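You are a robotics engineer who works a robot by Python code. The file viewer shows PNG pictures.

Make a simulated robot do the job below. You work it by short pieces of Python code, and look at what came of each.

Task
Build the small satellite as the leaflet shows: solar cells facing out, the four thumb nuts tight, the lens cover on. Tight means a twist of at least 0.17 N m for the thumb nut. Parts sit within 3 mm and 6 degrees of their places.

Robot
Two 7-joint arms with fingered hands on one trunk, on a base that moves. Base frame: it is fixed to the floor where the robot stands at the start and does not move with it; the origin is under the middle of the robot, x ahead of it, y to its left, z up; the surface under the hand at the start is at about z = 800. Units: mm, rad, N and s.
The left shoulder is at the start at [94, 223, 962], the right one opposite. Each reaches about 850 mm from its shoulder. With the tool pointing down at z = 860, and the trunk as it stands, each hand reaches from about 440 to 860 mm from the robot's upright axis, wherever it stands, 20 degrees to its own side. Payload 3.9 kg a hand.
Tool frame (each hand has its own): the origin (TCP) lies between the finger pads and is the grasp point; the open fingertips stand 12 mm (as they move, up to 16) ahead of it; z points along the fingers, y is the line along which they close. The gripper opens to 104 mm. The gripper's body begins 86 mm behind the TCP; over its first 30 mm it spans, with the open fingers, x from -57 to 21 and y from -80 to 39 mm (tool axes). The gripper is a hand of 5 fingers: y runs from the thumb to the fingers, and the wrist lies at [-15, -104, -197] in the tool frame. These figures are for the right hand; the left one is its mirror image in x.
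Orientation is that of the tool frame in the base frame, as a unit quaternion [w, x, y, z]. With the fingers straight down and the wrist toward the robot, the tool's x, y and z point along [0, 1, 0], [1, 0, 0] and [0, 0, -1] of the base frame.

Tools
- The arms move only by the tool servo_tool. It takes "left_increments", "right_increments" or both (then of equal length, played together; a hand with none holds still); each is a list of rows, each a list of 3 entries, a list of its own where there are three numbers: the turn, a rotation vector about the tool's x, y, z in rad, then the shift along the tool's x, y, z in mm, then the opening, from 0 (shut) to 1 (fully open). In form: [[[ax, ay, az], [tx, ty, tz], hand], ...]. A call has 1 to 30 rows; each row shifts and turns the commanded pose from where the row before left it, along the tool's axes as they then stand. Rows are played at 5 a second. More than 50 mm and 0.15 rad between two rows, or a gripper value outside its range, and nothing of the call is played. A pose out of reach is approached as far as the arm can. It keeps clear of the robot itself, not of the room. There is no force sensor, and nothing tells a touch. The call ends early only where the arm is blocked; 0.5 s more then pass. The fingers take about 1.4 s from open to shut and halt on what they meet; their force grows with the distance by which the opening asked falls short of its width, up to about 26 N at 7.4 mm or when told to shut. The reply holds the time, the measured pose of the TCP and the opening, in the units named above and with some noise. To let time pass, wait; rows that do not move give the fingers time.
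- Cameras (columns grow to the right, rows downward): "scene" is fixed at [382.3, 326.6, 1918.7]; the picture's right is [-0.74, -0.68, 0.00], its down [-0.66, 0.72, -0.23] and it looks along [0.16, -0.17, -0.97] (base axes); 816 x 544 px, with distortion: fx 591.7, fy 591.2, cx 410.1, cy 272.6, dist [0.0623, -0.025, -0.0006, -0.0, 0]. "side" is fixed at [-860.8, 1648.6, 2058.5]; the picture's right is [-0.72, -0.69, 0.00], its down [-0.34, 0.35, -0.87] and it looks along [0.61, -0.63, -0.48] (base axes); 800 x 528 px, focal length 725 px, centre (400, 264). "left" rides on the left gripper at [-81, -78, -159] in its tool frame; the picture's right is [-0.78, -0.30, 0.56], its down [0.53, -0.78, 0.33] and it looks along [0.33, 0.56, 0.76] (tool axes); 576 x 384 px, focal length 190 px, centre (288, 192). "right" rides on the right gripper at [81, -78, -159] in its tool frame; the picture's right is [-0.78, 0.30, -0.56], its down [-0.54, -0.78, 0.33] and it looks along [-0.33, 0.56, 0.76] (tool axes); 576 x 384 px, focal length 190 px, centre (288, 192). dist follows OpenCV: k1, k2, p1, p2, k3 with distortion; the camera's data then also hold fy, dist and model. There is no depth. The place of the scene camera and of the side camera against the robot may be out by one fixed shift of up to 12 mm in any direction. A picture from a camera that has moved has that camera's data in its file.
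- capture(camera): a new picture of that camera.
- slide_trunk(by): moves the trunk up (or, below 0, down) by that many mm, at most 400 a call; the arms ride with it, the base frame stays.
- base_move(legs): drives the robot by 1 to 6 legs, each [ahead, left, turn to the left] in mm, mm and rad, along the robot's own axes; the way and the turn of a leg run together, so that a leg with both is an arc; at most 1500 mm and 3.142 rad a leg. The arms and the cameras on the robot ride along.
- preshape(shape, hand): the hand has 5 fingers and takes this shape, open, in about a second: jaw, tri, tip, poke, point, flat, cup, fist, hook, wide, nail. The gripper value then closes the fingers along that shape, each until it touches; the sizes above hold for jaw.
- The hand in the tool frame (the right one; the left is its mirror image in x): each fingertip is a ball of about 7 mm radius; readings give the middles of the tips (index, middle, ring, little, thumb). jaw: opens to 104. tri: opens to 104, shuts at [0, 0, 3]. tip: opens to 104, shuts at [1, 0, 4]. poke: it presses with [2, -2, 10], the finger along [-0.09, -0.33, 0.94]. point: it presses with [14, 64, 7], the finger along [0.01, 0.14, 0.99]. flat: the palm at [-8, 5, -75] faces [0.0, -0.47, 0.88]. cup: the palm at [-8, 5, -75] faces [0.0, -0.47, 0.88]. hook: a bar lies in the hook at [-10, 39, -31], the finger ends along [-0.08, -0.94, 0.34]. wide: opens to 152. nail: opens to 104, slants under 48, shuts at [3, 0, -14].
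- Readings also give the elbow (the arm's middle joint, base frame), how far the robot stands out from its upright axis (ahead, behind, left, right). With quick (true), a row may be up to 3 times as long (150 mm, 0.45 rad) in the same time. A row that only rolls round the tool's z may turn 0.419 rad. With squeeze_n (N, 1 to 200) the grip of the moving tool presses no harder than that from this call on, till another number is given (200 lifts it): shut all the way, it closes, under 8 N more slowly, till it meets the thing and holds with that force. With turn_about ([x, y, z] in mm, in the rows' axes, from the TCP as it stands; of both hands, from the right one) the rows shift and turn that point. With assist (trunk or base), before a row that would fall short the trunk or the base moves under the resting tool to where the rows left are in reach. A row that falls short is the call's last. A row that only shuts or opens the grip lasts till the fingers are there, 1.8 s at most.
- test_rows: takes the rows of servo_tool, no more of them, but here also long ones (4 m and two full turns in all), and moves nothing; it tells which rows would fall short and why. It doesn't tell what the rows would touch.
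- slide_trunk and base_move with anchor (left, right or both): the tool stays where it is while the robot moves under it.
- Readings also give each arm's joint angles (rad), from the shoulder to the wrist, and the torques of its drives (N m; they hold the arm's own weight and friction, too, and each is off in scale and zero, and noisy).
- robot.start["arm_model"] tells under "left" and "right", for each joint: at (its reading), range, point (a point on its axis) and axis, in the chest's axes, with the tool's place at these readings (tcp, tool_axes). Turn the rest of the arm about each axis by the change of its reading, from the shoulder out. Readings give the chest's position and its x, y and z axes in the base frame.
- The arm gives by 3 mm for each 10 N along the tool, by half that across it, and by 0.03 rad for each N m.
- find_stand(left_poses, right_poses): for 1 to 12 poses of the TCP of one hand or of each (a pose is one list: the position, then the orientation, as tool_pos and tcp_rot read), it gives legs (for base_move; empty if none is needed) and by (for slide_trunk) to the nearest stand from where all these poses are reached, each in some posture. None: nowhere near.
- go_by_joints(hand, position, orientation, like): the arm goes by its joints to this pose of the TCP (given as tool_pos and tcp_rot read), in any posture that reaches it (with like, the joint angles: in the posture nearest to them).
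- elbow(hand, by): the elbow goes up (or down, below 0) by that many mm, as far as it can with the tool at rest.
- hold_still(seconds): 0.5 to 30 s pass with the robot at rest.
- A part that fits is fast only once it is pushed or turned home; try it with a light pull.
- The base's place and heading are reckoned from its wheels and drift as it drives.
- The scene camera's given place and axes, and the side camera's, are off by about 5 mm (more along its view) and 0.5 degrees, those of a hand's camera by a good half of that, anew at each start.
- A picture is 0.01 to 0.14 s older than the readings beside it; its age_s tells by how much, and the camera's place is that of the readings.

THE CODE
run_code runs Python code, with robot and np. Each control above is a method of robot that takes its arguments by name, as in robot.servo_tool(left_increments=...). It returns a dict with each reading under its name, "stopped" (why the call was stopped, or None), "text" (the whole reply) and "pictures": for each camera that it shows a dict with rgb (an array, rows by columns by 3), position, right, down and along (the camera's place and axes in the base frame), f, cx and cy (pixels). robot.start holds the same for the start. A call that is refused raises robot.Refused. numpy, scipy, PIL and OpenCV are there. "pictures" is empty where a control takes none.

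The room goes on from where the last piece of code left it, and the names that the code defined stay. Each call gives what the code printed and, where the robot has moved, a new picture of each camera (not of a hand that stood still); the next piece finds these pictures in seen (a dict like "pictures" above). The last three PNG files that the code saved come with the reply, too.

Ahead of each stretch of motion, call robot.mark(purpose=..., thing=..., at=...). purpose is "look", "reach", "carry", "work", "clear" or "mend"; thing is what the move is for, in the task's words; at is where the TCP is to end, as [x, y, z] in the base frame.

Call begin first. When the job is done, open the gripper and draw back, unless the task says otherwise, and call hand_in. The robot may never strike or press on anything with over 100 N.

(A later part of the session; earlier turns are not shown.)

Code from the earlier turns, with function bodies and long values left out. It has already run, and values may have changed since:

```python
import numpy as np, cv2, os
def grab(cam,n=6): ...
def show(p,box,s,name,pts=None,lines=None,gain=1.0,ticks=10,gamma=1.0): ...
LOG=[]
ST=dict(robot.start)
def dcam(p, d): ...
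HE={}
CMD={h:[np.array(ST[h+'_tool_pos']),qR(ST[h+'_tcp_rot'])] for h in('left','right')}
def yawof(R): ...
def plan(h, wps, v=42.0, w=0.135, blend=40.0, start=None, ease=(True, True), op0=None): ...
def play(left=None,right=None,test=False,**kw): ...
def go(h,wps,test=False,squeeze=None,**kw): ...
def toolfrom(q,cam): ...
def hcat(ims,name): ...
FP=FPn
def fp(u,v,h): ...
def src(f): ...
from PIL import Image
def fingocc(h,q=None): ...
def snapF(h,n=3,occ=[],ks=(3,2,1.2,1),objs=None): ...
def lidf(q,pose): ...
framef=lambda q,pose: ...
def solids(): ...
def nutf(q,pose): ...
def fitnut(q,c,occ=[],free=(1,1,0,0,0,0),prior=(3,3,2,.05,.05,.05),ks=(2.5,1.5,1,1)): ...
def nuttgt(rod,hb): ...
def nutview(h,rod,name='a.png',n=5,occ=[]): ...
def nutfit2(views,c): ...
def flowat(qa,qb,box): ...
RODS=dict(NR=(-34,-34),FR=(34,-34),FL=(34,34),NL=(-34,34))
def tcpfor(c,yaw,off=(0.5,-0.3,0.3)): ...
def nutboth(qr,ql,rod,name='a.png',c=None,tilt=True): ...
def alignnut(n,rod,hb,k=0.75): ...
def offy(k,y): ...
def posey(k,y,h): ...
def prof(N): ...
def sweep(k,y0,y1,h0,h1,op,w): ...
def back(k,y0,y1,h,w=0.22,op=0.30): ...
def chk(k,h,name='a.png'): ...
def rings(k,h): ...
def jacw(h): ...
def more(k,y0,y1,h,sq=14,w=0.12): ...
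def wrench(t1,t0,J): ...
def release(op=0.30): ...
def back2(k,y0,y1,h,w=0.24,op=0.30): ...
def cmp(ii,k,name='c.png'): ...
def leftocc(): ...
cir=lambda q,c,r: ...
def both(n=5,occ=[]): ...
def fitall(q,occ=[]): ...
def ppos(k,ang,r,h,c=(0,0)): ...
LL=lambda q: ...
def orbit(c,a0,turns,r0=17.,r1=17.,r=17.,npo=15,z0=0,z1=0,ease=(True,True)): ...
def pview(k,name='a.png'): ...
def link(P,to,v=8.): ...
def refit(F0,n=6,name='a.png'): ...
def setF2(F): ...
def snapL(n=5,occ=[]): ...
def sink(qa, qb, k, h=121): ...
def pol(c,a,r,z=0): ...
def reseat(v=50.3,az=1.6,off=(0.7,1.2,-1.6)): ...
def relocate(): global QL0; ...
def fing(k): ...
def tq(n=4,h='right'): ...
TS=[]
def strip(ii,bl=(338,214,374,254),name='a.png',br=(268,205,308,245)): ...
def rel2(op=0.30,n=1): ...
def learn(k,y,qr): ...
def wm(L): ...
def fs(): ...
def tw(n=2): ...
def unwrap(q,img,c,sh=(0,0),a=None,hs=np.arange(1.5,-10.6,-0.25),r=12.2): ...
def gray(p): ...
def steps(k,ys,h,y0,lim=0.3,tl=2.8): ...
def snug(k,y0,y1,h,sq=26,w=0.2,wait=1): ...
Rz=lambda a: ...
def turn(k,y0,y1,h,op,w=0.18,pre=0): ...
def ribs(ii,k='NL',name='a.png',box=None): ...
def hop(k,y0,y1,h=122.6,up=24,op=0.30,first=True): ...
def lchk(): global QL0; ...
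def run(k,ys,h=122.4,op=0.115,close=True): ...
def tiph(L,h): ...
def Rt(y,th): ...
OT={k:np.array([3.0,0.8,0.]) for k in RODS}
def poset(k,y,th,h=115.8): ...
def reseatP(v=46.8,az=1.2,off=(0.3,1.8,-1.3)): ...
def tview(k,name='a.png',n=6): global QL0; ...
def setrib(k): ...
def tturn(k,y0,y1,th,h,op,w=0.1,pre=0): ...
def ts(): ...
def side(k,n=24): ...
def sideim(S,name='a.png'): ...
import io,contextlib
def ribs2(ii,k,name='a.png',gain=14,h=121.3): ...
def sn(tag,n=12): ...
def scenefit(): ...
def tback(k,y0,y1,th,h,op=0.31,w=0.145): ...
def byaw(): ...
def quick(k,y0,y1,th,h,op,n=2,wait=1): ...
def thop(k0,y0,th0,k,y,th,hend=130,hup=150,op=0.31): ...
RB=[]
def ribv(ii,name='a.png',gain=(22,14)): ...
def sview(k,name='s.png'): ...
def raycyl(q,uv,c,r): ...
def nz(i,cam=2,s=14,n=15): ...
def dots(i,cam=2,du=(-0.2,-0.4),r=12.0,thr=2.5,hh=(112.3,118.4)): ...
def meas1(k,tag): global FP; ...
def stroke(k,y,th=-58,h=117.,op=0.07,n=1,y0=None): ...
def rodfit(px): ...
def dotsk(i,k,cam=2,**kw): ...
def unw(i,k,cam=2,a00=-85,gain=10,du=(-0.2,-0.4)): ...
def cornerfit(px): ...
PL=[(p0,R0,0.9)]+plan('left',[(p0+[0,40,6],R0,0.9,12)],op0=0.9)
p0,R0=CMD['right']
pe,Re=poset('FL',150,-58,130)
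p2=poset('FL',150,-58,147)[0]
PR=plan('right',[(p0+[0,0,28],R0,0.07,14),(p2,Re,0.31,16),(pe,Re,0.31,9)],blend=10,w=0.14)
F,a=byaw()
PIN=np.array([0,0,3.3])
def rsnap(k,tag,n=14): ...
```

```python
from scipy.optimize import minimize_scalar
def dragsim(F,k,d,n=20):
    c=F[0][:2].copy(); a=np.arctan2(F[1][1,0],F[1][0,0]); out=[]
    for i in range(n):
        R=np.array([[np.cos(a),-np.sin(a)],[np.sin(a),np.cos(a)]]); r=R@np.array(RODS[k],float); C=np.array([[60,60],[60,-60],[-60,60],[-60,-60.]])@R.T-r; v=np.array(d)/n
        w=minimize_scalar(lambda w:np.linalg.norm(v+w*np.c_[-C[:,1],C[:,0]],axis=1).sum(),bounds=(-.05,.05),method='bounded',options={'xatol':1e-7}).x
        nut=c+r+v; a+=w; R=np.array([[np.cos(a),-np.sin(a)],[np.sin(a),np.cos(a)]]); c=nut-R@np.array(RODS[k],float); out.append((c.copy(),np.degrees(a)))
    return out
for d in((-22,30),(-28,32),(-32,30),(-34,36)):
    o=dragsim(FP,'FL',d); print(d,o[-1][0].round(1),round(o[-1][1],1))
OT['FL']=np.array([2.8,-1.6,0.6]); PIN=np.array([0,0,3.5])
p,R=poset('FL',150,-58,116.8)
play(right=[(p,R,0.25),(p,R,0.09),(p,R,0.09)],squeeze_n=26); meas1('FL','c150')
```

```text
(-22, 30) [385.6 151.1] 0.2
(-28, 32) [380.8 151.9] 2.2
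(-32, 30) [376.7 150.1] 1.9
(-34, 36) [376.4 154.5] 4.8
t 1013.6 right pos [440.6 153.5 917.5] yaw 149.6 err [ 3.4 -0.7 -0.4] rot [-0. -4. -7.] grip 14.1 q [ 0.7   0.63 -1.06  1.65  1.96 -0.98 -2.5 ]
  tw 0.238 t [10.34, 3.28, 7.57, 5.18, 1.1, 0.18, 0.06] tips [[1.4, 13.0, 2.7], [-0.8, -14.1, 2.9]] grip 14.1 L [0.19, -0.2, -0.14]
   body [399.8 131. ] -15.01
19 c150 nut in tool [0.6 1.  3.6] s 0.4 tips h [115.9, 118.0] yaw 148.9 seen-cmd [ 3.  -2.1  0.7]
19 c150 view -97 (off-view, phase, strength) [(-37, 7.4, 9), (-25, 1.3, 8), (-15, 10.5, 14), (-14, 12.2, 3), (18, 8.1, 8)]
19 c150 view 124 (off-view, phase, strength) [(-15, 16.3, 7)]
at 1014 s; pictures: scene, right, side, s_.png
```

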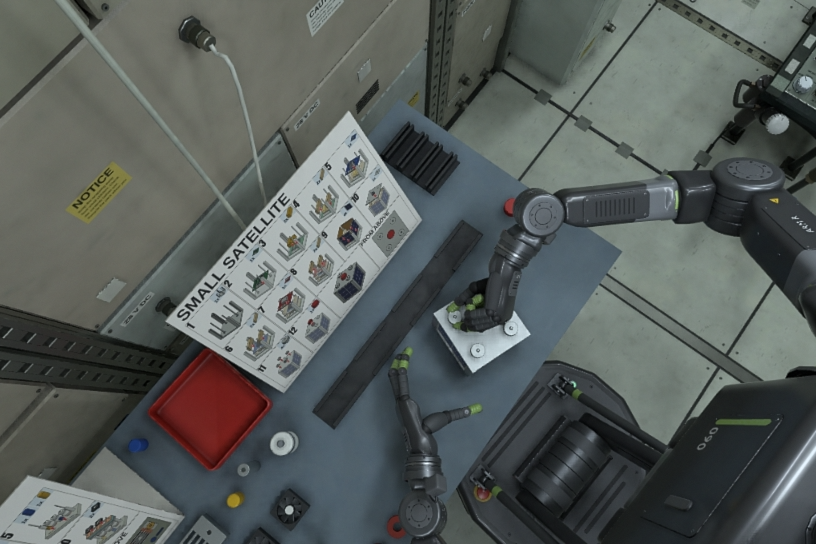

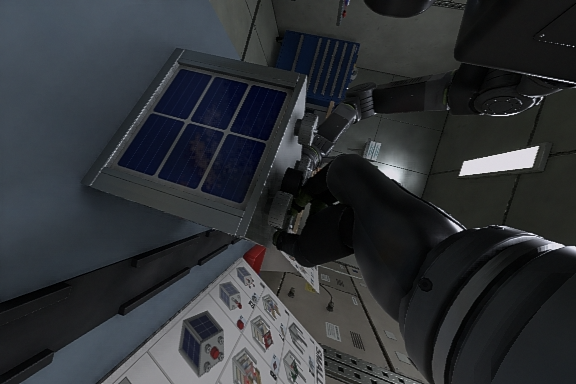

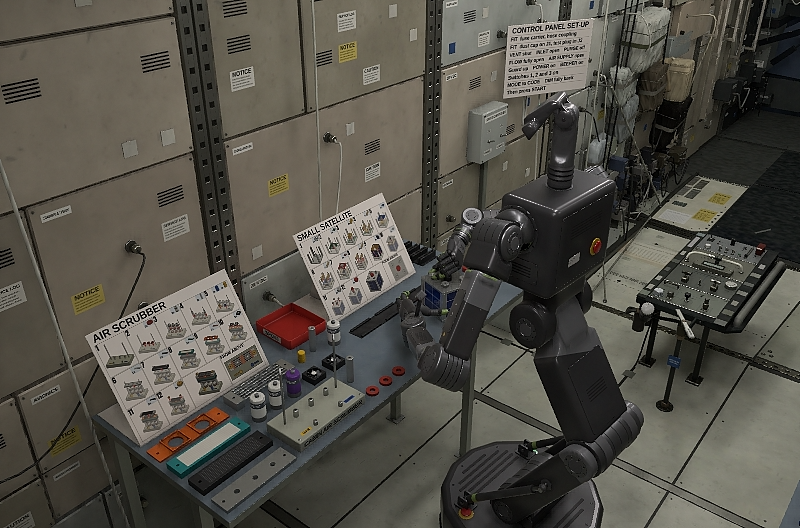

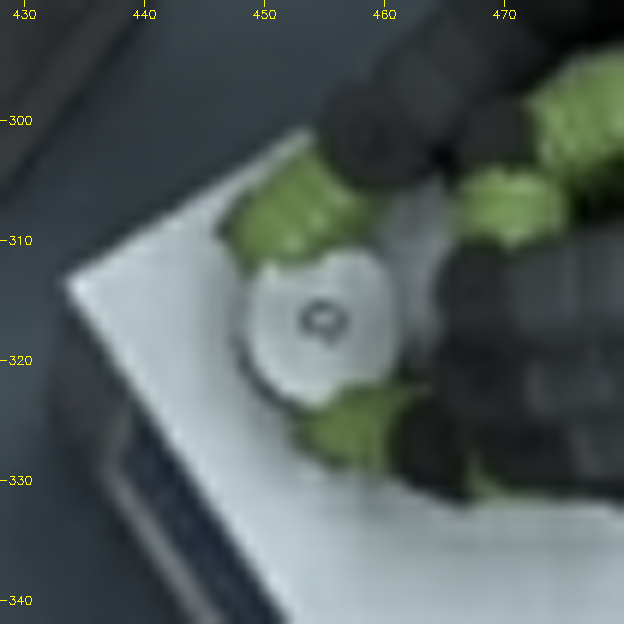

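```python
d=np.array((-27,34.)); o=dragsim(FP,'FL',d,40); a0=np.degrees(np.arctan2(FP[1][1,0],FP[1][0,0]))
p0,R0=CMD['right']; nut0=p0+R0@PIN; P=[]
for f in prof(8):
    da=np.interp(f,np.linspace(0,1,41),[a0]+[x[1] for x in o])-a0; R=Rt(150+da,-58); P.append((nut0+np.r_[d*f,0]-R@PIN,R,0.09))
robot.mark(purpose='mend',thing='satellite',at=P[-1][0].round().tolist())
play(right=P,squeeze_n=26); YC=150+da
setF2((np.r_[o[-1][0],FP[0][2]],Rz(o[-1][1]))); print(o[-1],YC)
F,a=byaw(); setF2((F[0]+[0.08,0.2,0],F[1])); meas1('FL','d')
```

```text
t 1015.8 right pos [412.1 186.3 919.2] yaw 167.2 err [ 1.1 -1.6  1.3] rot [-13.  15.  -7.] grip 9.6 q [ 0.8   0.48 -1.1   1.49  2.01 -1.25 -2.62]
(array([382.0801308 , 153.69642226]), np.float64(2.62702319610625)) 167.60832559607184
   body [386.8 153.4] 7.45
  tw -0.151 t [9.41, 2.03, 5.07, 3.06, -0.23, 0.32, -0.16] tips [[0.7, 11.8, 3.3], [0.3, -13.9, 2.8]] grip 9.6 L [0.18, -0.19, -0.13]
   body [389.9 153.9] 9.65
20 d nut in tool [-2.  -2.1 10.3] s 7.4 tips h [117.7, 118.3] yaw 167.1 seen-cmd [ 2.  -4.2  2. ]
20 d view -80 (off-view, phase, strength) [(-44, 9.4, 6), (1, 1.1, 7), (21, 2.5, 4)]
20 d view 126 (off-view, phase, strength) [(-26, 0.4, 23), (-3, 5.2, 3)]
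at 1024 s; pictures: scene, right, side, s_.png
```

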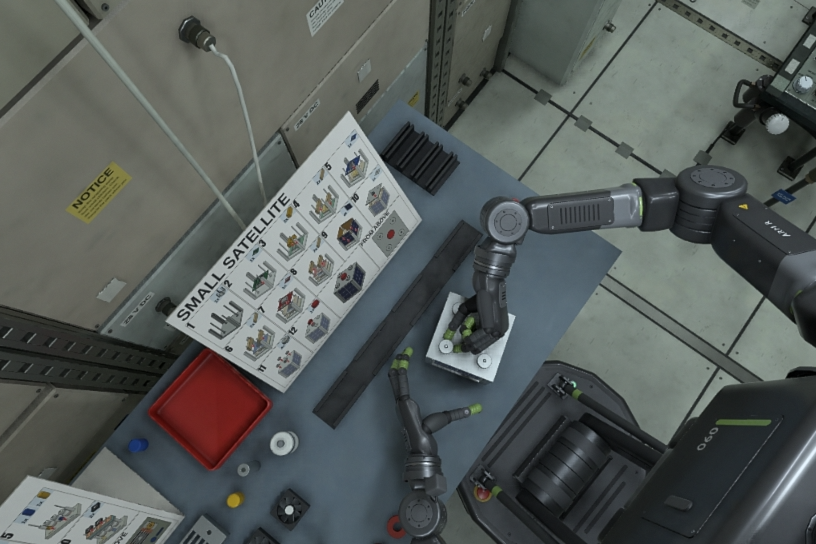

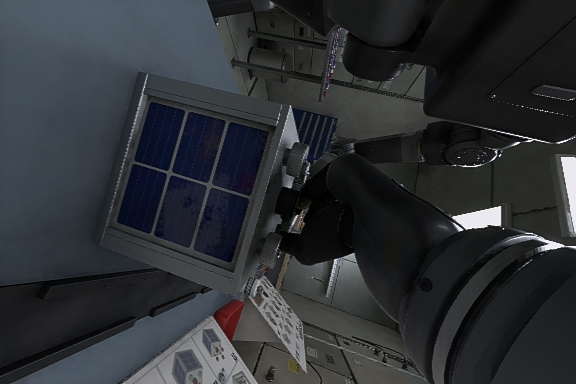

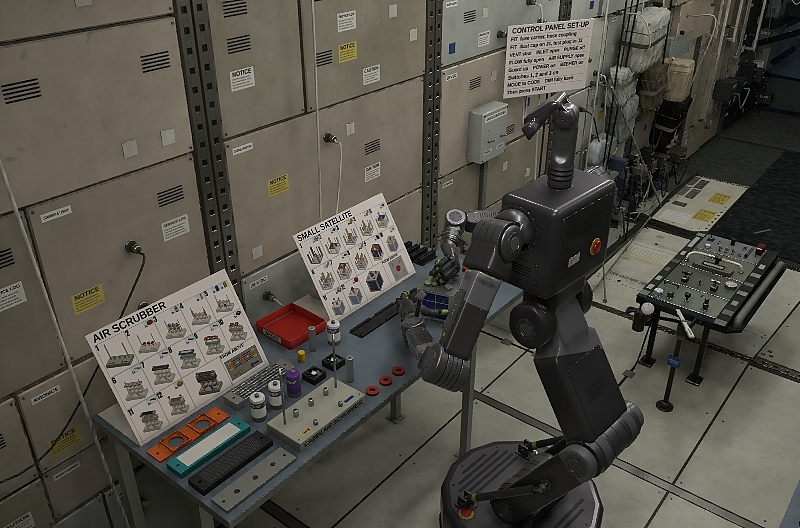

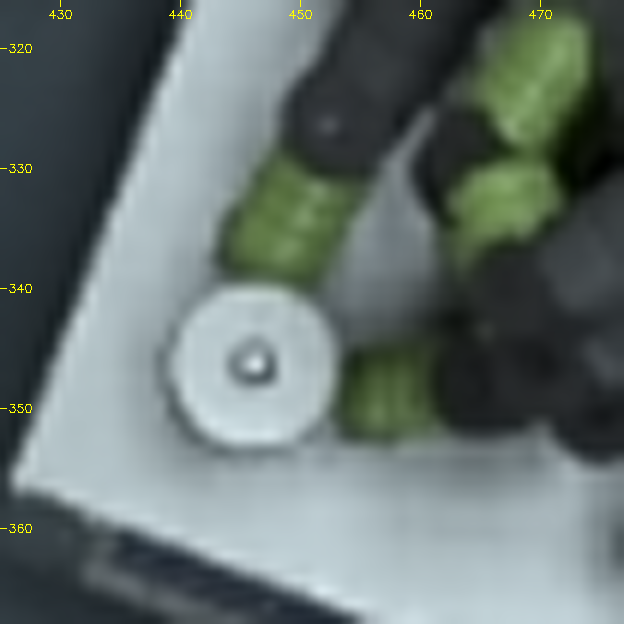

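```python
qs=dcam(grab('scene',8),HE['S'])
Image.fromarray(show(qs,(410,275,535,400),8,None,gain=1.1)).save('s.png')
setF2(cornerfit({'FL':(426,356.5),'FR':(449,292.5),'NR':(516,316),'NL':(494,381)}))
F,a=byaw(); setF2((F[0]+[0.08,0.2,0],F[1])); F,a=byaw(); meas1('FL','d')
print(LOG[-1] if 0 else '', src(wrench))
```

```text
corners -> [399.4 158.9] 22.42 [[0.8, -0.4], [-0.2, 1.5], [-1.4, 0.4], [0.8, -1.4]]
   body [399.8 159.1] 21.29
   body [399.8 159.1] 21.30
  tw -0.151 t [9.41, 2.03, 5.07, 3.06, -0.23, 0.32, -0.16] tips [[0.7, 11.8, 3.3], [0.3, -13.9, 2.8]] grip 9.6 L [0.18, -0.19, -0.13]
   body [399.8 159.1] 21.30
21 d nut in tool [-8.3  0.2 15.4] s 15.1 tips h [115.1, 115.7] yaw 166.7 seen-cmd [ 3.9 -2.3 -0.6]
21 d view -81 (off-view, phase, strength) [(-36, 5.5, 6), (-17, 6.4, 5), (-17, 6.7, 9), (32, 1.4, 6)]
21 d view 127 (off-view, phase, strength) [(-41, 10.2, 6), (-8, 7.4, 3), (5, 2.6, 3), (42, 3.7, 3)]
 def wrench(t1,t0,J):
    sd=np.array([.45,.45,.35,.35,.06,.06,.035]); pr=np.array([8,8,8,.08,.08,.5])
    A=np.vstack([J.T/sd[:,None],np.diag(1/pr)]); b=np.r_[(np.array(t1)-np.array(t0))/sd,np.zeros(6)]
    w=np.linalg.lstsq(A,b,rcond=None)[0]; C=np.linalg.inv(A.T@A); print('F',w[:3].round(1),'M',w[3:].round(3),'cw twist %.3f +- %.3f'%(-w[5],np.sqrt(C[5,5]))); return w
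at 1024 s; pictures: s.png, s_.png
```

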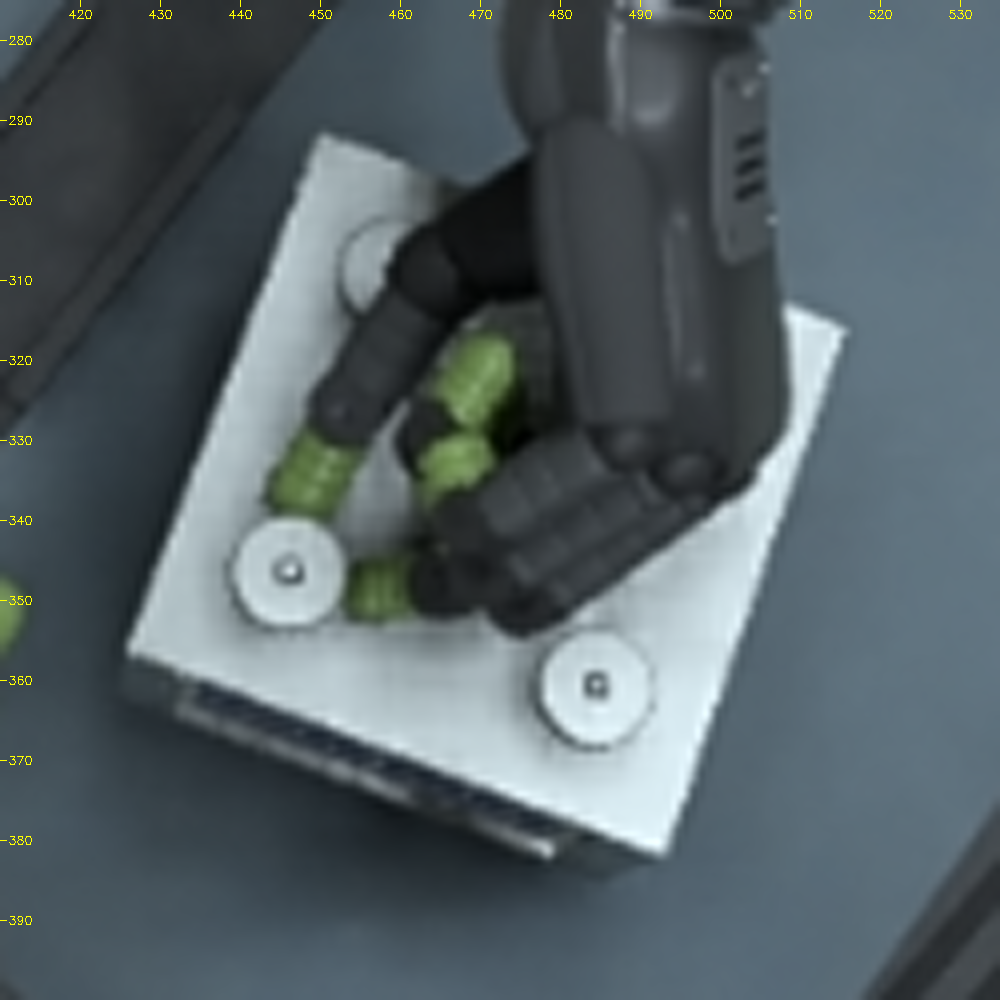

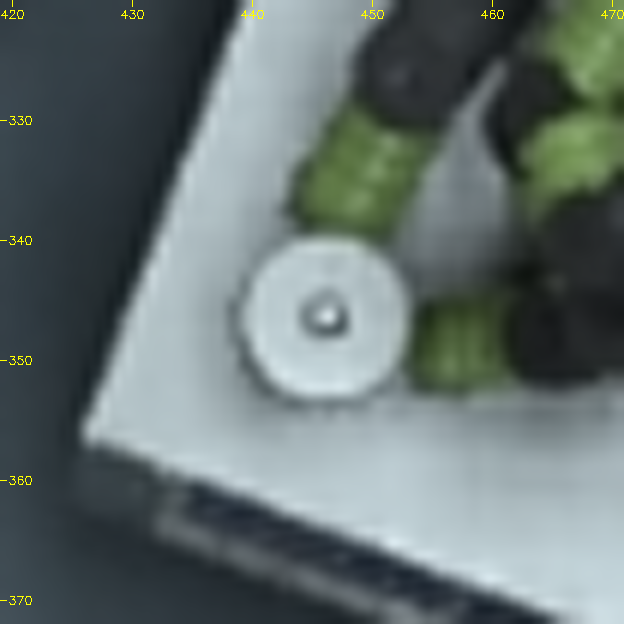

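```python
OT['NL']=np.array([2.8,-1.5,0.]); PIN=np.array([0,0,3.5]); YN=153
p0,R0=CMD['right']; pe,Re=poset('NL',YN,-58,130); p2=poset('NL',YN,-58,147)[0]
PR=plan('right',[(p0+[0,0,28],R0,0.09,14),(p2,Re,0.30,20),(pe,Re,0.30,9)],blend=10,w=0.14)
for p,R,o in PR: print(((p+R@PIN+OT['NL']-FP[0])@FP[1]).round(1),round(yawof(R),1),round(o,2))
x=play(right=PR+[(*poset('NL',y,-58,117),0.3) for y in np.linspace(YN,115,6)],test=True)
if 'every row is in reach' in x:
    robot.mark(purpose='reach',thing='thumb nut',at=poset('NL',YN,-58,117)[0].round().tolist())
    play(right=PR,squeeze_n=26); F,a=byaw(); setF2((F[0]+[0.08,0.2,0],F[1])); SV=[]; meas1('NL','hover')
```

```text
[ 24.5  22.7 120.8] 167.6 0.09
[ 24.5  22.7 133.5] 167.6 0.09
[ 16.1  24.3 144.6] 165.5 0.12
[ -3.1  28.1 145.5] 160.7 0.19
[-22.2  31.7 146.4] 155.9 0.26
[-33.7  33.9 141.1] 153.0 0.3
[-34.  34. 133.] 153.0 0.3
[-34.  34. 130.] 153.0 0.3
14 rows; every row is in reach
right fingertips at the last pose, as now bent (base frame): [[350.0, 190.0, 914.0], [322.0, 160.0, 949.0], [325.0, 158.0, 967.0], [326.0, 156.0, 980.0], [360.0, 167.0, 915.0]]
t 1025.9 right pos [353.1 176.6 930.4] yaw 152.8 err [ 1.4 -0.9 -1.3] rot [-1. -1. -4.] grip 28.1 q [ 0.64  0.7  -1.12  1.94  1.81 -0.87 -2.33]
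   body [399.8 159. ] 21.27
  tw 0.196 t [8.21, 2.62, 6.87, 5.08, 0.87, 0.29, 0.05] tips [[-1.0, 22.2, 4.0], [-0.5, -23.0, 2.9]] grip 28.1 L [0.19, -0.2, -0.13]
   body [399.8 159. ] 21.28
22 hover nut in tool [11.6 -0.2  9.1] s -0.9 tips h [129.6, 129.9] yaw 152.3 seen-cmd [ 2.8 -0.7 -0.9]
22 hover view -94 (off-view, phase, strength) [(-10, 0.7, 10), (1, 12.4, 18), (26, 1.4, 4), (37, 11.8, 13), (43, 17.8, 4)]
22 hover view 107 (off-view, phase, strength) [(-35, 14.6, 4), (-31, 0.1, 5), (-2, 12.0, 4)]
at 1026 s; pictures: scene, right, side, s_.png
```

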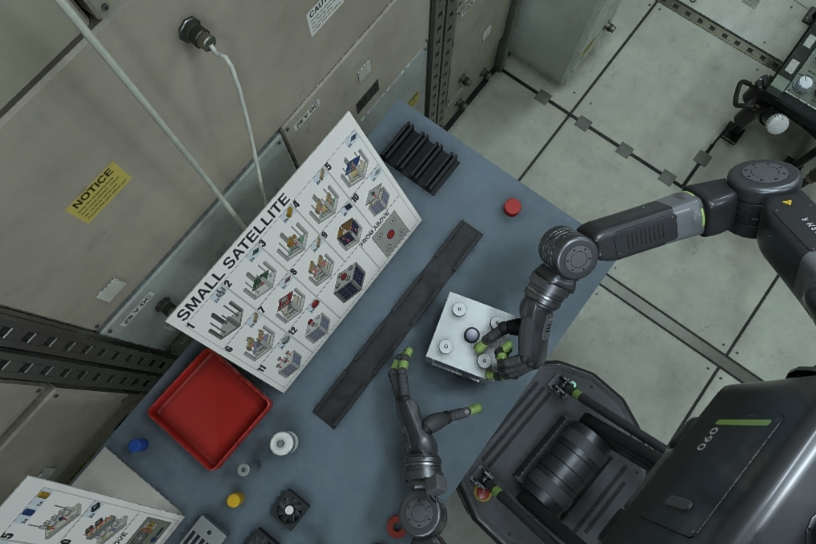

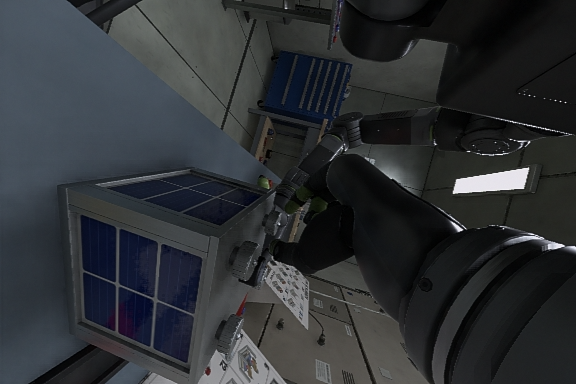

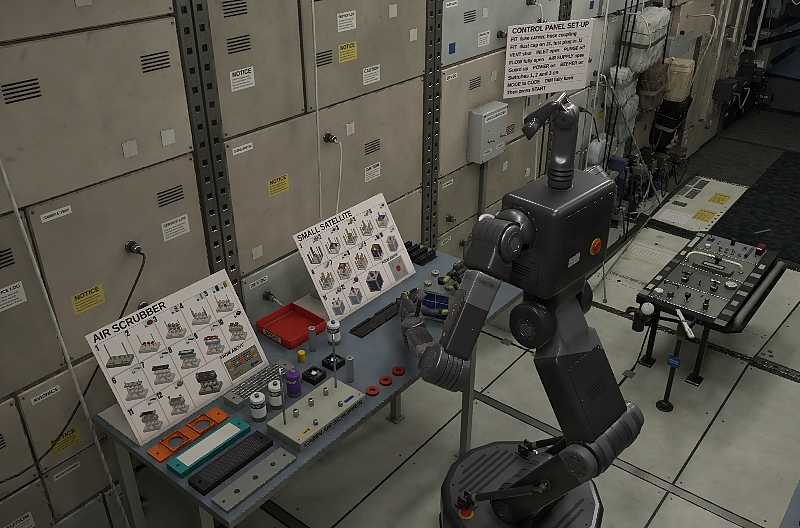

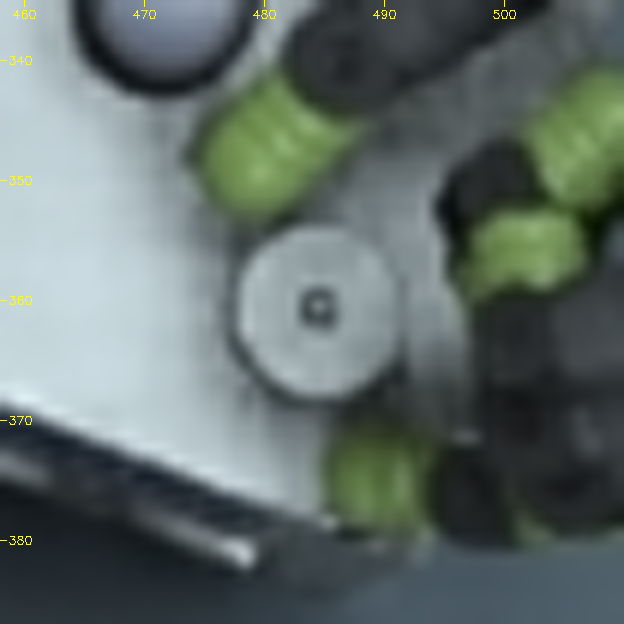

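```python
OT['NL']=np.array([3.2,-0.8,0.2])
go('right',[(*poset('NL',YN,-58,116.8),0.30,6)],w=0.1); meas1('NL','o153'); i=len(RB)-1; dotsk(i,'NR',thr=4); dotsk(i-1,'NR',thr=4)
Image.fromarray(np.vstack([unw(j,'NL',2,-120,14) for j in(i-1,i)]+[unw(j,'NL',3,85,14) for j in(i-2,i-1,i)])).save('b.png')
```

```text
t 1027.0 right pos [353.6 175.6 915.3] yaw 152.8 err [ 2.3 -1.1 -3. ] rot [-1. -1. -4.] grip 28.1 q [ 0.63  0.69 -1.14  1.91  1.83 -0.85 -2.38]
  tw 0.192 t [7.99, 3.82, 6.98, 5.48, 0.72, 0.42, 0.03] tips [[-1.0, 22.2, 4.0], [-0.5, -23.0, 2.9]] grip 28.1 L [0.19, -0.2, -0.14]
   body [399.7 159. ] 21.26
23 o153 nut in tool [ 0.1 -0.1  2.7] s -0.1 tips h [116.5, 116.7] yaw 152.4 seen-cmd [ 3.  -0.7 -0.6]
23 o153 view -94 (off-view, phase, strength) [(-28, 0.4, 4), (7, 0.1, 3), (7, 0.4, 5), (19, 12.0, 13), (19, 12.2, 13), (37, 12.0, 13), (37, 12.2, 10)]
23 o153 view 107 (off-view, phase, strength) [(-34, 16.0, 5), (-30, 1.6, 6), (-1, 13.3, 3), (40, 17.6, 3), (43, 2.5, 4)]
23 o153 view -106 (off-view, phase, strength) [(-44, 8.5, 4), (-27, 8.1, 13), (-27, 8.2, 5), (4, 2.5, 5), (9, 8.3, 9), (10, 8.5, 10), (10, 8.6, 8), (21, 1.9, 21), (21, 2.0, 20), (21, 2.2, 18), (28, 8.5, 5), (28, 8.7, 4), (38, 1.3, 24), (39, 2.3, 17)]
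22 hover view -106 (off-view, phase, strength) [(-44, 8.7, 11), (-26, 8.5, 13), (-8, 8.6, 4), (9, 8.2, 6), (10, 8.8, 8), (10, 9.0, 11), (22, 2.5, 15), (22, 2.7, 20), (28, 8.4, 5), (28, 9.2, 5), (29, 9.6, 6), (39, 1.8, 30), (39, 2.1, 19), (41, 3.6, 25)]
at 1027 s; pictures: scene, right, side, s_.png, b.png
```

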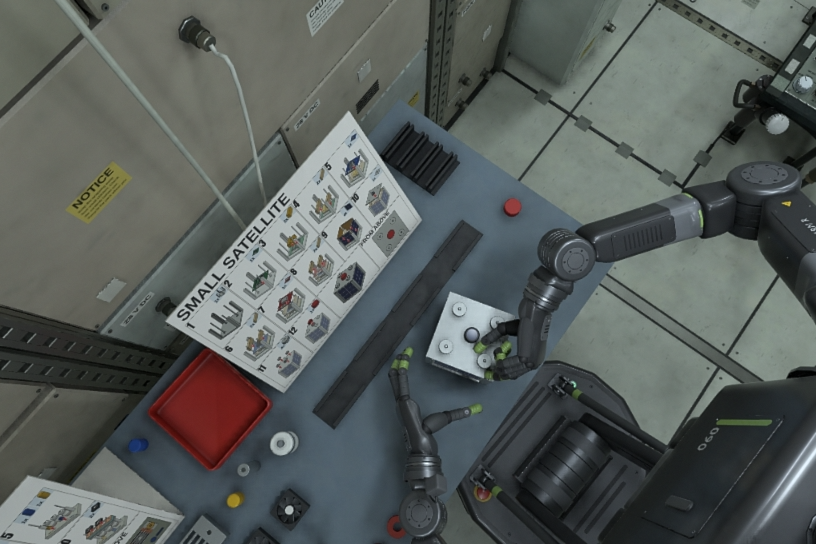

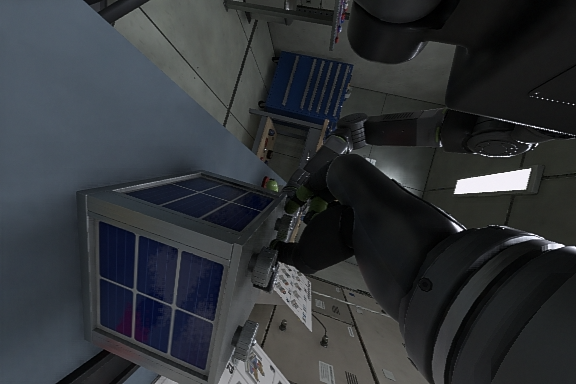

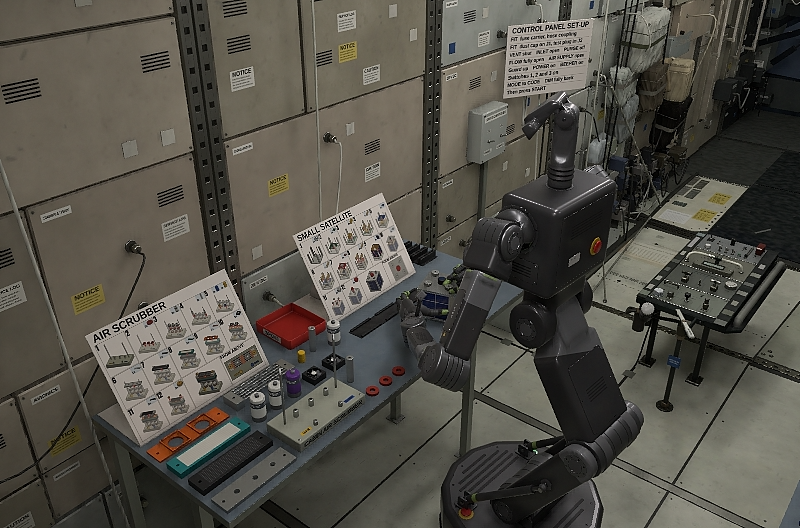

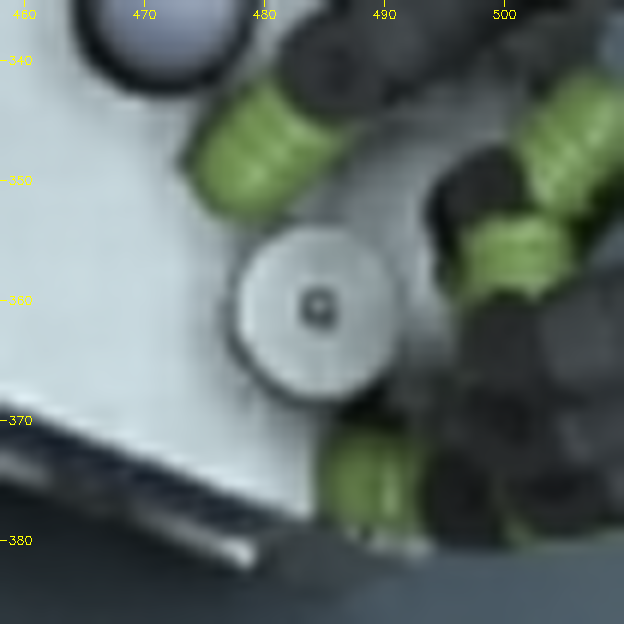

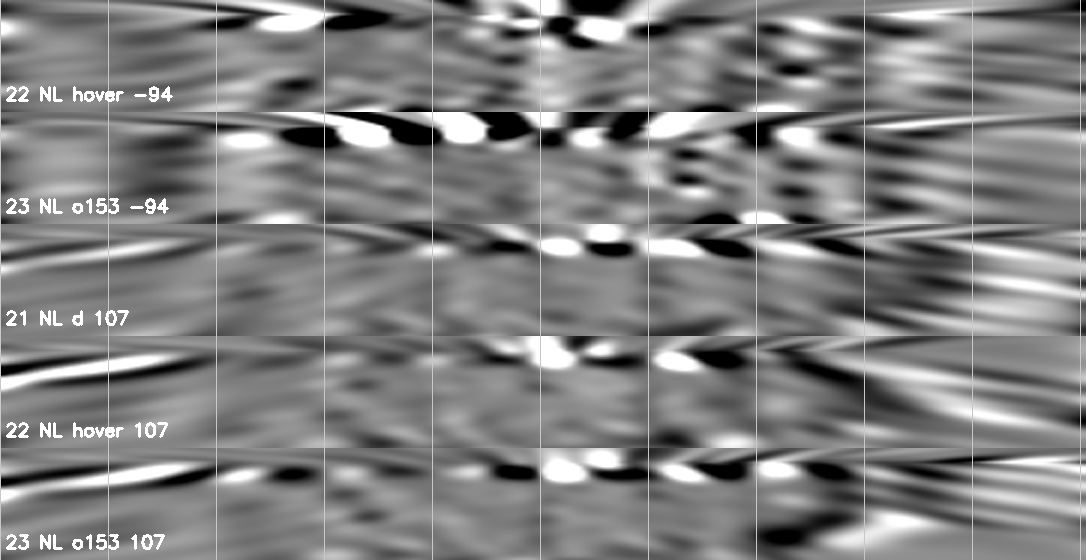

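```python
robot.mark(purpose='work',thing='thumb nut',at=poset('NL',120,-58,117)[0].round().tolist())
def meas2(k,tag,ref='NR'):
    meas1(k,tag); i=len(RB)-1
    with contextlib.redirect_stdout(io.StringIO()): o=dotsk(i,ref,thr=6)
    print('   ref',ref,[(a,b) for a,b,c in o][:12])
def stroke(k,y,th=-58,h=116.8,op=0.08,ref='NR'):
    play(right=[(*poset(k,y,th,h),op)],squeeze_n=26,quick=True); meas2(k,'%d'%y,ref)
p,R=poset('NL',YN,-58,116.8); SV=[]
play(right=[(p,R,0.25),(p,R,0.08),(p,R,0.08)],squeeze_n=26); meas2('NL','c153')
if abs(ST['right_fingertips'][0][1]-ST['right_fingertips'][4][1])<34: stroke('NL',142)
hcat(SV,'s.png')
```

```text
t 1028.6 right pos [354.4 176.7 916.5] yaw 152.8 err [ 3.1 -0.  -1.8] rot [-1. -1. -4.] grip 16.0 q [ 0.63  0.69 -1.14  1.9   1.83 -0.85 -2.38]
  tw 0.216 t [7.64, 4.35, 6.57, 5.84, 0.9, 0.05, 0.1] tips [[1.0, 10.8, 2.2], [-0.2, -11.5, 1.0]] grip 16.0 L [0.18, -0.19, -0.13]
   body [397.4 157.4] 23.15
24 c153 nut in tool [ 2.5  1.4 -1.7] s -5.1 tips h [115.4, 117.1] yaw 152.4 seen-cmd [ 3.8 -0.  -1. ]
24 c153 view -93 (off-view, phase, strength) [(-28, 0.4, 10), (25, 17.4, 6)]
24 c153 view 106 (off-view, phase, strength) [(-16, 13.1, 4), (-15, 13.6, 4)]
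   ref NR [(-44, 7.2), (-44, 7.2), (-25, 8.6), (5, 2.0), (11, 8.6), (11, 8.7), (11, 8.8), (23, 2.0), (23, 2.2), (23, 2.3), (41, 2.0), (41, 2.2)]
t 1029.5 right pos [352.2 175.6 916.2] yaw 141.8 err [ 1.4 -1.4 -2.1] rot [ 1. -2. -3.] grip 11.3 q [ 0.58  0.74 -1.17  2.02  1.6  -0.64 -2.13]
  tw 0.183 t [7.78, 4.32, 7.19, 4.52, 0.22, 0.47, 0.07] tips [[2.0, 1.9, -1.2], [-2.9, 1.3, -3.8]] grip 11.3 L [0.18, -0.16, -0.13]
   body [404.1 156.1] 16.62
25 142 nut in tool [-1.9 -7.9  8.4] s 5.7 tips h [118.0, 123.5] yaw 141.8 seen-cmd [-0.6  0.1  0.6]
25 142 view -107 (off-view, phase, strength) [(-31, 7.0, 8), (-7, 13.7, 3), (22, 6.6, 5), (39, 5.4, 3)]
25 142 view 109 (off-view, phase, strength) [(-44, 12.3, 5), (-27, 11.3, 3), (-15, 5.2, 10), (1, 2.7, 10)]
   ref NR [(31, 0.1), (33, 1.9), (39, 8.2)]
at 1033 s; pictures: scene, right, side, s_.png, s.png
```

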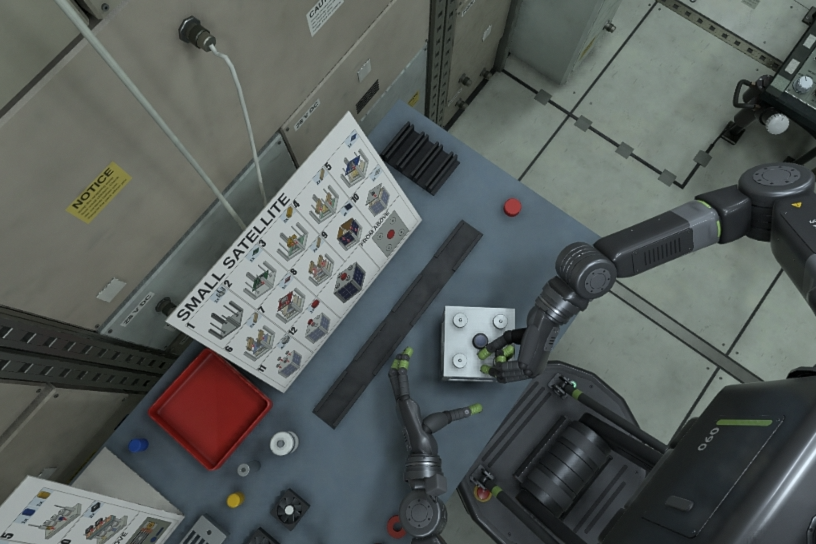

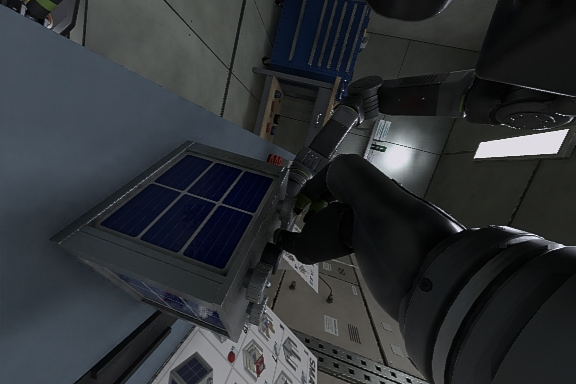

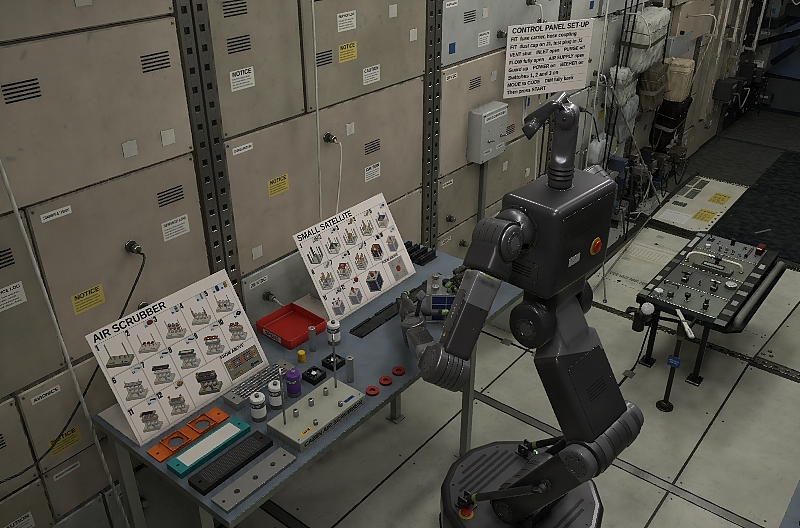

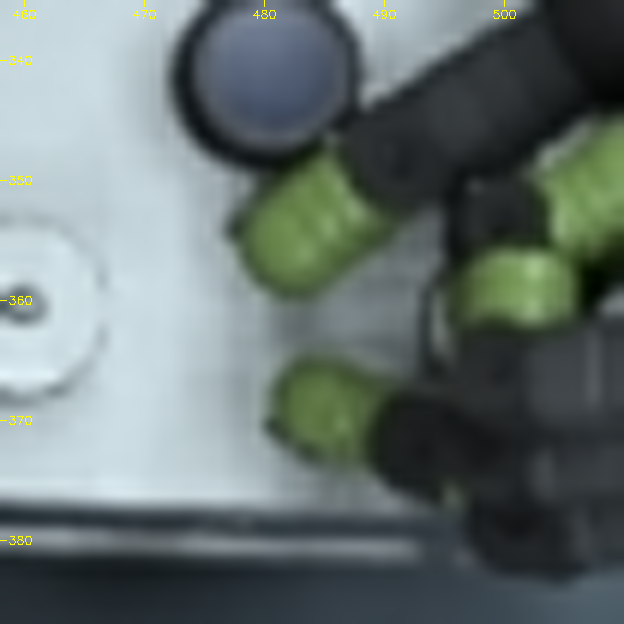

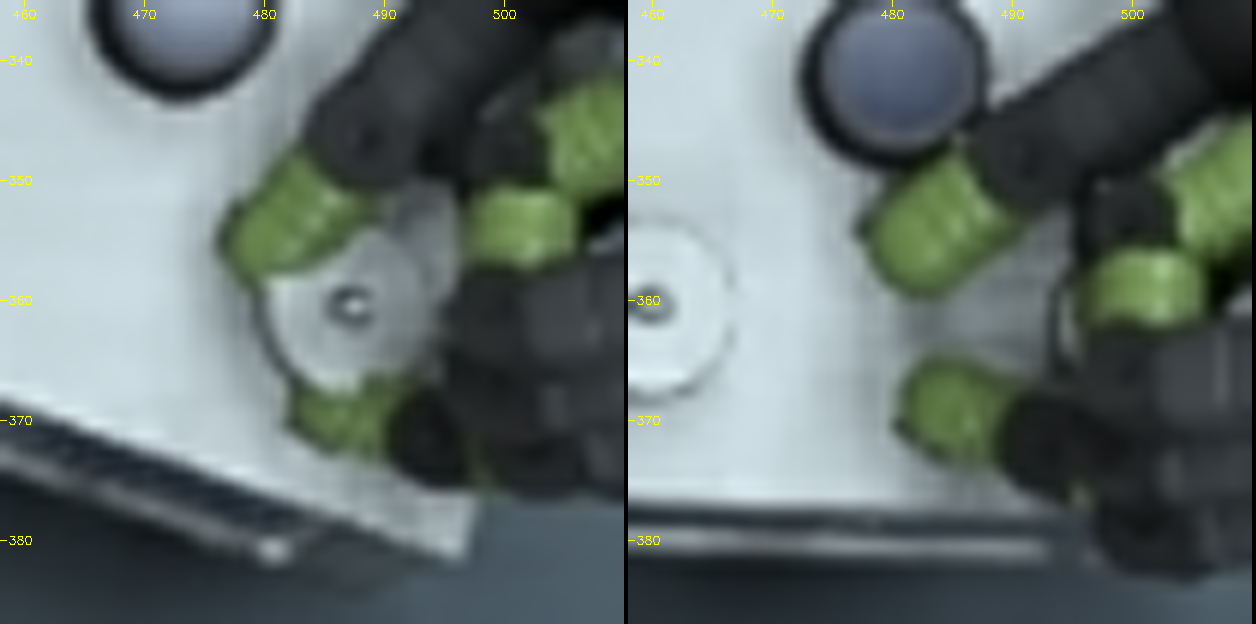

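```python
qs=dcam(grab('scene',8),HE['S'])
Image.fromarray(show(qs,(420,285,545,400),8,None,gain=1.1)).save('s.png')
setF2(cornerfit({'FL':(441.5,377),'FR':(445,306),'NR':(515.5,309)}))
F,a=byaw(); setF2((F[0]+[0.08,0.2,0],F[1])); F,a=byaw()
print(type(LOG[-1]), list(LOG[-1].keys())[:5] if isinstance(LOG[-1],dict) else len(LOG[-1]))
for i,L in enumerate(LOG):
    if not isinstance(L,dict): L=L[-1]
    if L.get('t',0)>600 and L.get('t',0)<800 and L['right_grip_width']<27:
        T=np.array(L['right_fingertips']); print(i,L['t'],L['right_shape'],np.round(L['right_tool_pos']).astype(int).tolist(),L['right_grip_width'],T[[0,1,4]].tolist())
```

```text
corners -> [382.3 158.4] 39.47 [[0.2, 1.7], [0.0, 0.1], [-0.2, -1.8]]
   body [382.3 157. ] 40.10
   body [382.3 157. ] 40.09
<class 'dict'> ['stopped', 'text', 't', 'left_tool_pos', 'left_tcp_rot']
233 601.0 tri [424, 114, 922] 15.7 [[9.7, 11.9, 3.9], [-9.2, 14.5, 3.1], [-0.4, -16.8, 2.6]]
237 610.7 tri [321, -63, 813] 17.1 [[8.6, 14.1, 4.4], [-9.3, 12.1, 4.9], [-0.1, -16.0, 3.2]]
238 614.5 tri [415, 181, 940] 16.3 [[8.6, 14.1, 4.4], [-9.3, 12.1, 4.9], [-0.1, -16.0, 3.2]]
239 616.1 tri [419, 182, 934] 16.9 [[9.1, 12.7, 3.8], [-9.8, 13.0, 2.7], [0.0, -17.1, 2.4]]
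240 617.2 tri [418, 181, 935] 16.2 [[8.8, 14.1, 4.6], [-9.3, 12.9, 3.6], [0.0, -17.1, 2.4]]
241 618.9 tri [418, 179, 938] 16.0 [[8.8, 14.1, 4.6], [-9.3, 12.9, 3.6], [0.0, -17.1, 2.4]]
242 619.7 tri [416, 179, 936] 16.0 [[8.8, 14.1, 4.6], [-9.3, 12.9, 3.6], [0.0, -17.1, 2.4]]
243 621.0 tri [416, 182, 931] 15.2 [[8.8, 14.1, 4.6], [-9.3, 12.9, 3.6], [0.8, -15.6, 3.0]]
244 622.7 tri [416, 179, 922] 15.9 [[8.8, 14.1, 4.6], [-10.8, 13.4, 3.5], [0.2, -15.4, 3.4]]
245 626.8 tri [416, 180, 922] 15.8 [[8.8, 14.1, 4.6], [-10.8, 13.4, 3.5], [-0.5, -16.8, 2.2]]
248 634.0 poke [441, 184, 959] 0.0 [[1.9, 2.4, 3.3], [-8.7, -2.7, -41.5], [11.5, -0.3, -38.2]]
249 635.6 poke [442, 184, 920] 0.0 [[3.4, 0.6, 3.0], [-8.9, -4.4, -47.2], [6.3, -3.7, -40.5]]
250 642.1 poke [435, 182, 919] 0.0 [[2.2, 3.7, 3.4], [-8.9, -4.4, -47.2], [6.3, -3.7, -40.5]]
251 648.5 poke [434, 182, 920] 0.0 [[2.2, 0.9, 2.9], [-8.9, -4.4, -47.2], [6.3, -3.7, -40.5]]
252 655.0 poke [431, 183, 921] 0.0 [[1.3, 6.2, 4.8], [-8.9, -4.4, -47.2], [6.3, -3.7, -40.5]]
253 659.9 poke [443, 138, 920] 0.0 [[1.5, 3.6, 4.0], [-8.9, -4.4, -47.2], [6.3, -3.7, -40.5]]
254 671.3 poke [449, 145, 946] 0.0 [[3.0, -0.5, 3.4], [-8.9, -4.4, -47.2], [6.3, -3.7, -40.5]]
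255 674.0 poke [449, 145, 944] 0.0 [[3.0, -0.5, 3.4], [-8.9, -4.4, -47.2], [6.3, -3.7, -40.5]]
256 675.5 poke [449, 145, 946] 0.0 [[3.0, -0.5, 3.4], [-8.9, -4.4, -47.2], [6.3, -3.7, -40.5]]
257 676.5 poke [448, 145, 944] 0.0 [[3.0, -0.5, 3.4], [-8.9, -4.4, -47.2], [6.3, -3.7, -40.5]]
258 680.3 poke [449, 117, 946] 0.0 [[3.0, -0.5, 3.4], [-8.9, -4.4, -47.2], [6.3, -3.7, -40.5]]
259 681.9 poke [450, 113, 920] 0.0 [[3.0, -0.5, 3.4], [-8.9, -4.4, -47.2], [6.3, -3.7, -40.5]]
260 688.2 poke [443, 113, 919] 0.0 [[2.4, 1.4, 3.4], [-8.9, -4.4, -47.2], [6.3, -3.7, -40.5]]
261 695.5 poke [443, 112, 920] 0.0 [[2.0, 2.4, 4.6], [-8.9, -4.4, -47.2], [6.3, -3.7, -40.5]]
262 698.9 poke [364, 79, 919] 0.0 [[2.0, -1.0, 2.1], [-8.9, -4.4, -47.2], [5.8, -3.8, -41.2]]
263 702.6 poke [364, 80, 921] 0.0 [[2.0, -1.0, 2.1], [-8.9, -4.4, -47.2], [5.8, -3.8, -41.2]]
264 708.6 poke [326, 164, 921] 0.0 [[1.8, 1.3, 3.2], [-8.9, -4.4, -47.2], [5.9, -2.9, -40.1]]
265 715.0 poke [335, 162, 920] 0.0 [[2.7, -4.5, 0.8], [-8.9, -4.4, -47.2], [5.9, -2.9, -40.1]]
266 721.4 poke [335, 162, 920] 0.0 [[2.7, -0.9, 2.5], [-8.9, -4.4, -47.2], [5.9, -2.9, -40.1]]
267 726.3 poke [367, 167, 920] 0.0 [[1.6, -1.0, 3.7], [-8.9, -4.4, -47.2], [5.9, -2.9, -40.1]]
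268 731.1 poke [349, 164, 961] 0.0 [[1.6, -1.0, 3.7], [-8.9, -4.4, -47.2], [5.9, -2.9, -40.1]]
271 742.9 tri [348, 163, 920] 14.1 [[8.7, 13.9, 4.3], [-8.0, 14.5, 3.5], [1.3, -15.8, 2.6]]
274 753.3 tri [347, 170, 922] 0.0 [[6.0, -6.7, 0.0], [-3.5, 13.5, 7.4], [-11.3, 14.5, -6.6]]
283 764.0 tri [347, 157, 919] 16.5 [[9.7, 13.5, 3.5], [-9.0, 14.5, 3.5], [-0.5, -17.2, 2.7]]
284 764.9 tri [347, 157, 919] 15.6 [[9.5, 12.5, 3.8], [-9.0, 14.5, 3.5], [-0.5, -17.2, 2.7]]
285 765.7 tri [347, 157, 919] 15.5 [[9.5, 12.5, 3.8], [-9.0, 14.5, 3.5], [-0.5, -17.2, 2.7]]
286 766.6 tri [347, 158, 919] 15.4 [[9.5, 12.5, 3.8], [-9.0, 14.5, 3.5], [-1.3, -16.9, 3.3]]
287 767.5 tri [348, 158, 919] 14.4 [[8.5, 11.7, 4.2], [-9.0, 14.5, 3.5], [-0.5, -15.7, 2.2]]
288 768.4 tri [347, 159, 920] 13.5 [[9.0, 12.0, 3.4], [-7.5, 15.1, 3.9], [-0.5, -15.7, 2.2]]
289 768.9 tri [347, 159, 920] 13.5 [[9.0, 12.0, 3.4], [-7.5, 15.1, 3.9], [-0.5, -15.7, 2.2]]
293 776.4 tri [347, 155, 922] 13.3 [[10.1, 12.9, 4.0], [-9.5, 12.4, 2.7], [0.0, -15.1, 3.3]]
294 777.5 tri [347, 156, 922] 13.3 [[9.4, 13.1, 4.0], [-9.7, 14.5, 2.8], [-2.1, -14.8, 2.8]]
295 778.9 tri [347, 156, 922] 13.3 [[9.4, 13.1, 4.0], [-9.7, 13.0, 2.7], [-2.0, -17.0, 3.2]]
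296 780.1 tri [347, 156, 922] 13.3 [[8.1, 13.2, 4.0], [-8.4, 14.1, 4.2], [-2.0, -17.0, 3.2]]
297 781.1 tri [346, 157, 921] 13.2 [[8.1, 13.2, 4.0], [-8.4, 14.1, 4.2], [-0.9, -16.1, 2.4]]
298 782.8 tri [346, 157, 922] 13.3 [[8.5, 13.6, 4.3], [-9.7, 13.8, 4.2], [0.4, -14.8, 2.2]]
301 790.7 tri [350, 158, 922] 14.5 [[9.1, 14.5, 3.8], [-9.0, 13.5, 4.1], [-1.4, -16.3, 2.6]]
302 792.3 tri [350, 158, 921] 13.6 [[9.0, 14.0, 2.9], [-9.2, 13.6, 3.4], [-2.6, -15.0, 2.7]]
303 793.6 tri [348, 157, 920] 12.0 [[9.1, 12.9, 4.1], [-8.6, 11.5, 3.0], [-1.6, -13.1, 2.3]]
304 795.1 tri [347, 156, 920] 12.1 [[8.5, 11.6, 3.0], [-8.6, 11.5, 3.0], [-5.7, -12.2, 0.7]]
305 795.6 tri [348, 156, 920] 12.0 [[10.1, 12.4, 4.1], [-8.9, 11.5, 3.0], [-5.9, -11.3, 1.8]]
at 1033 s; pictures: s.png
```

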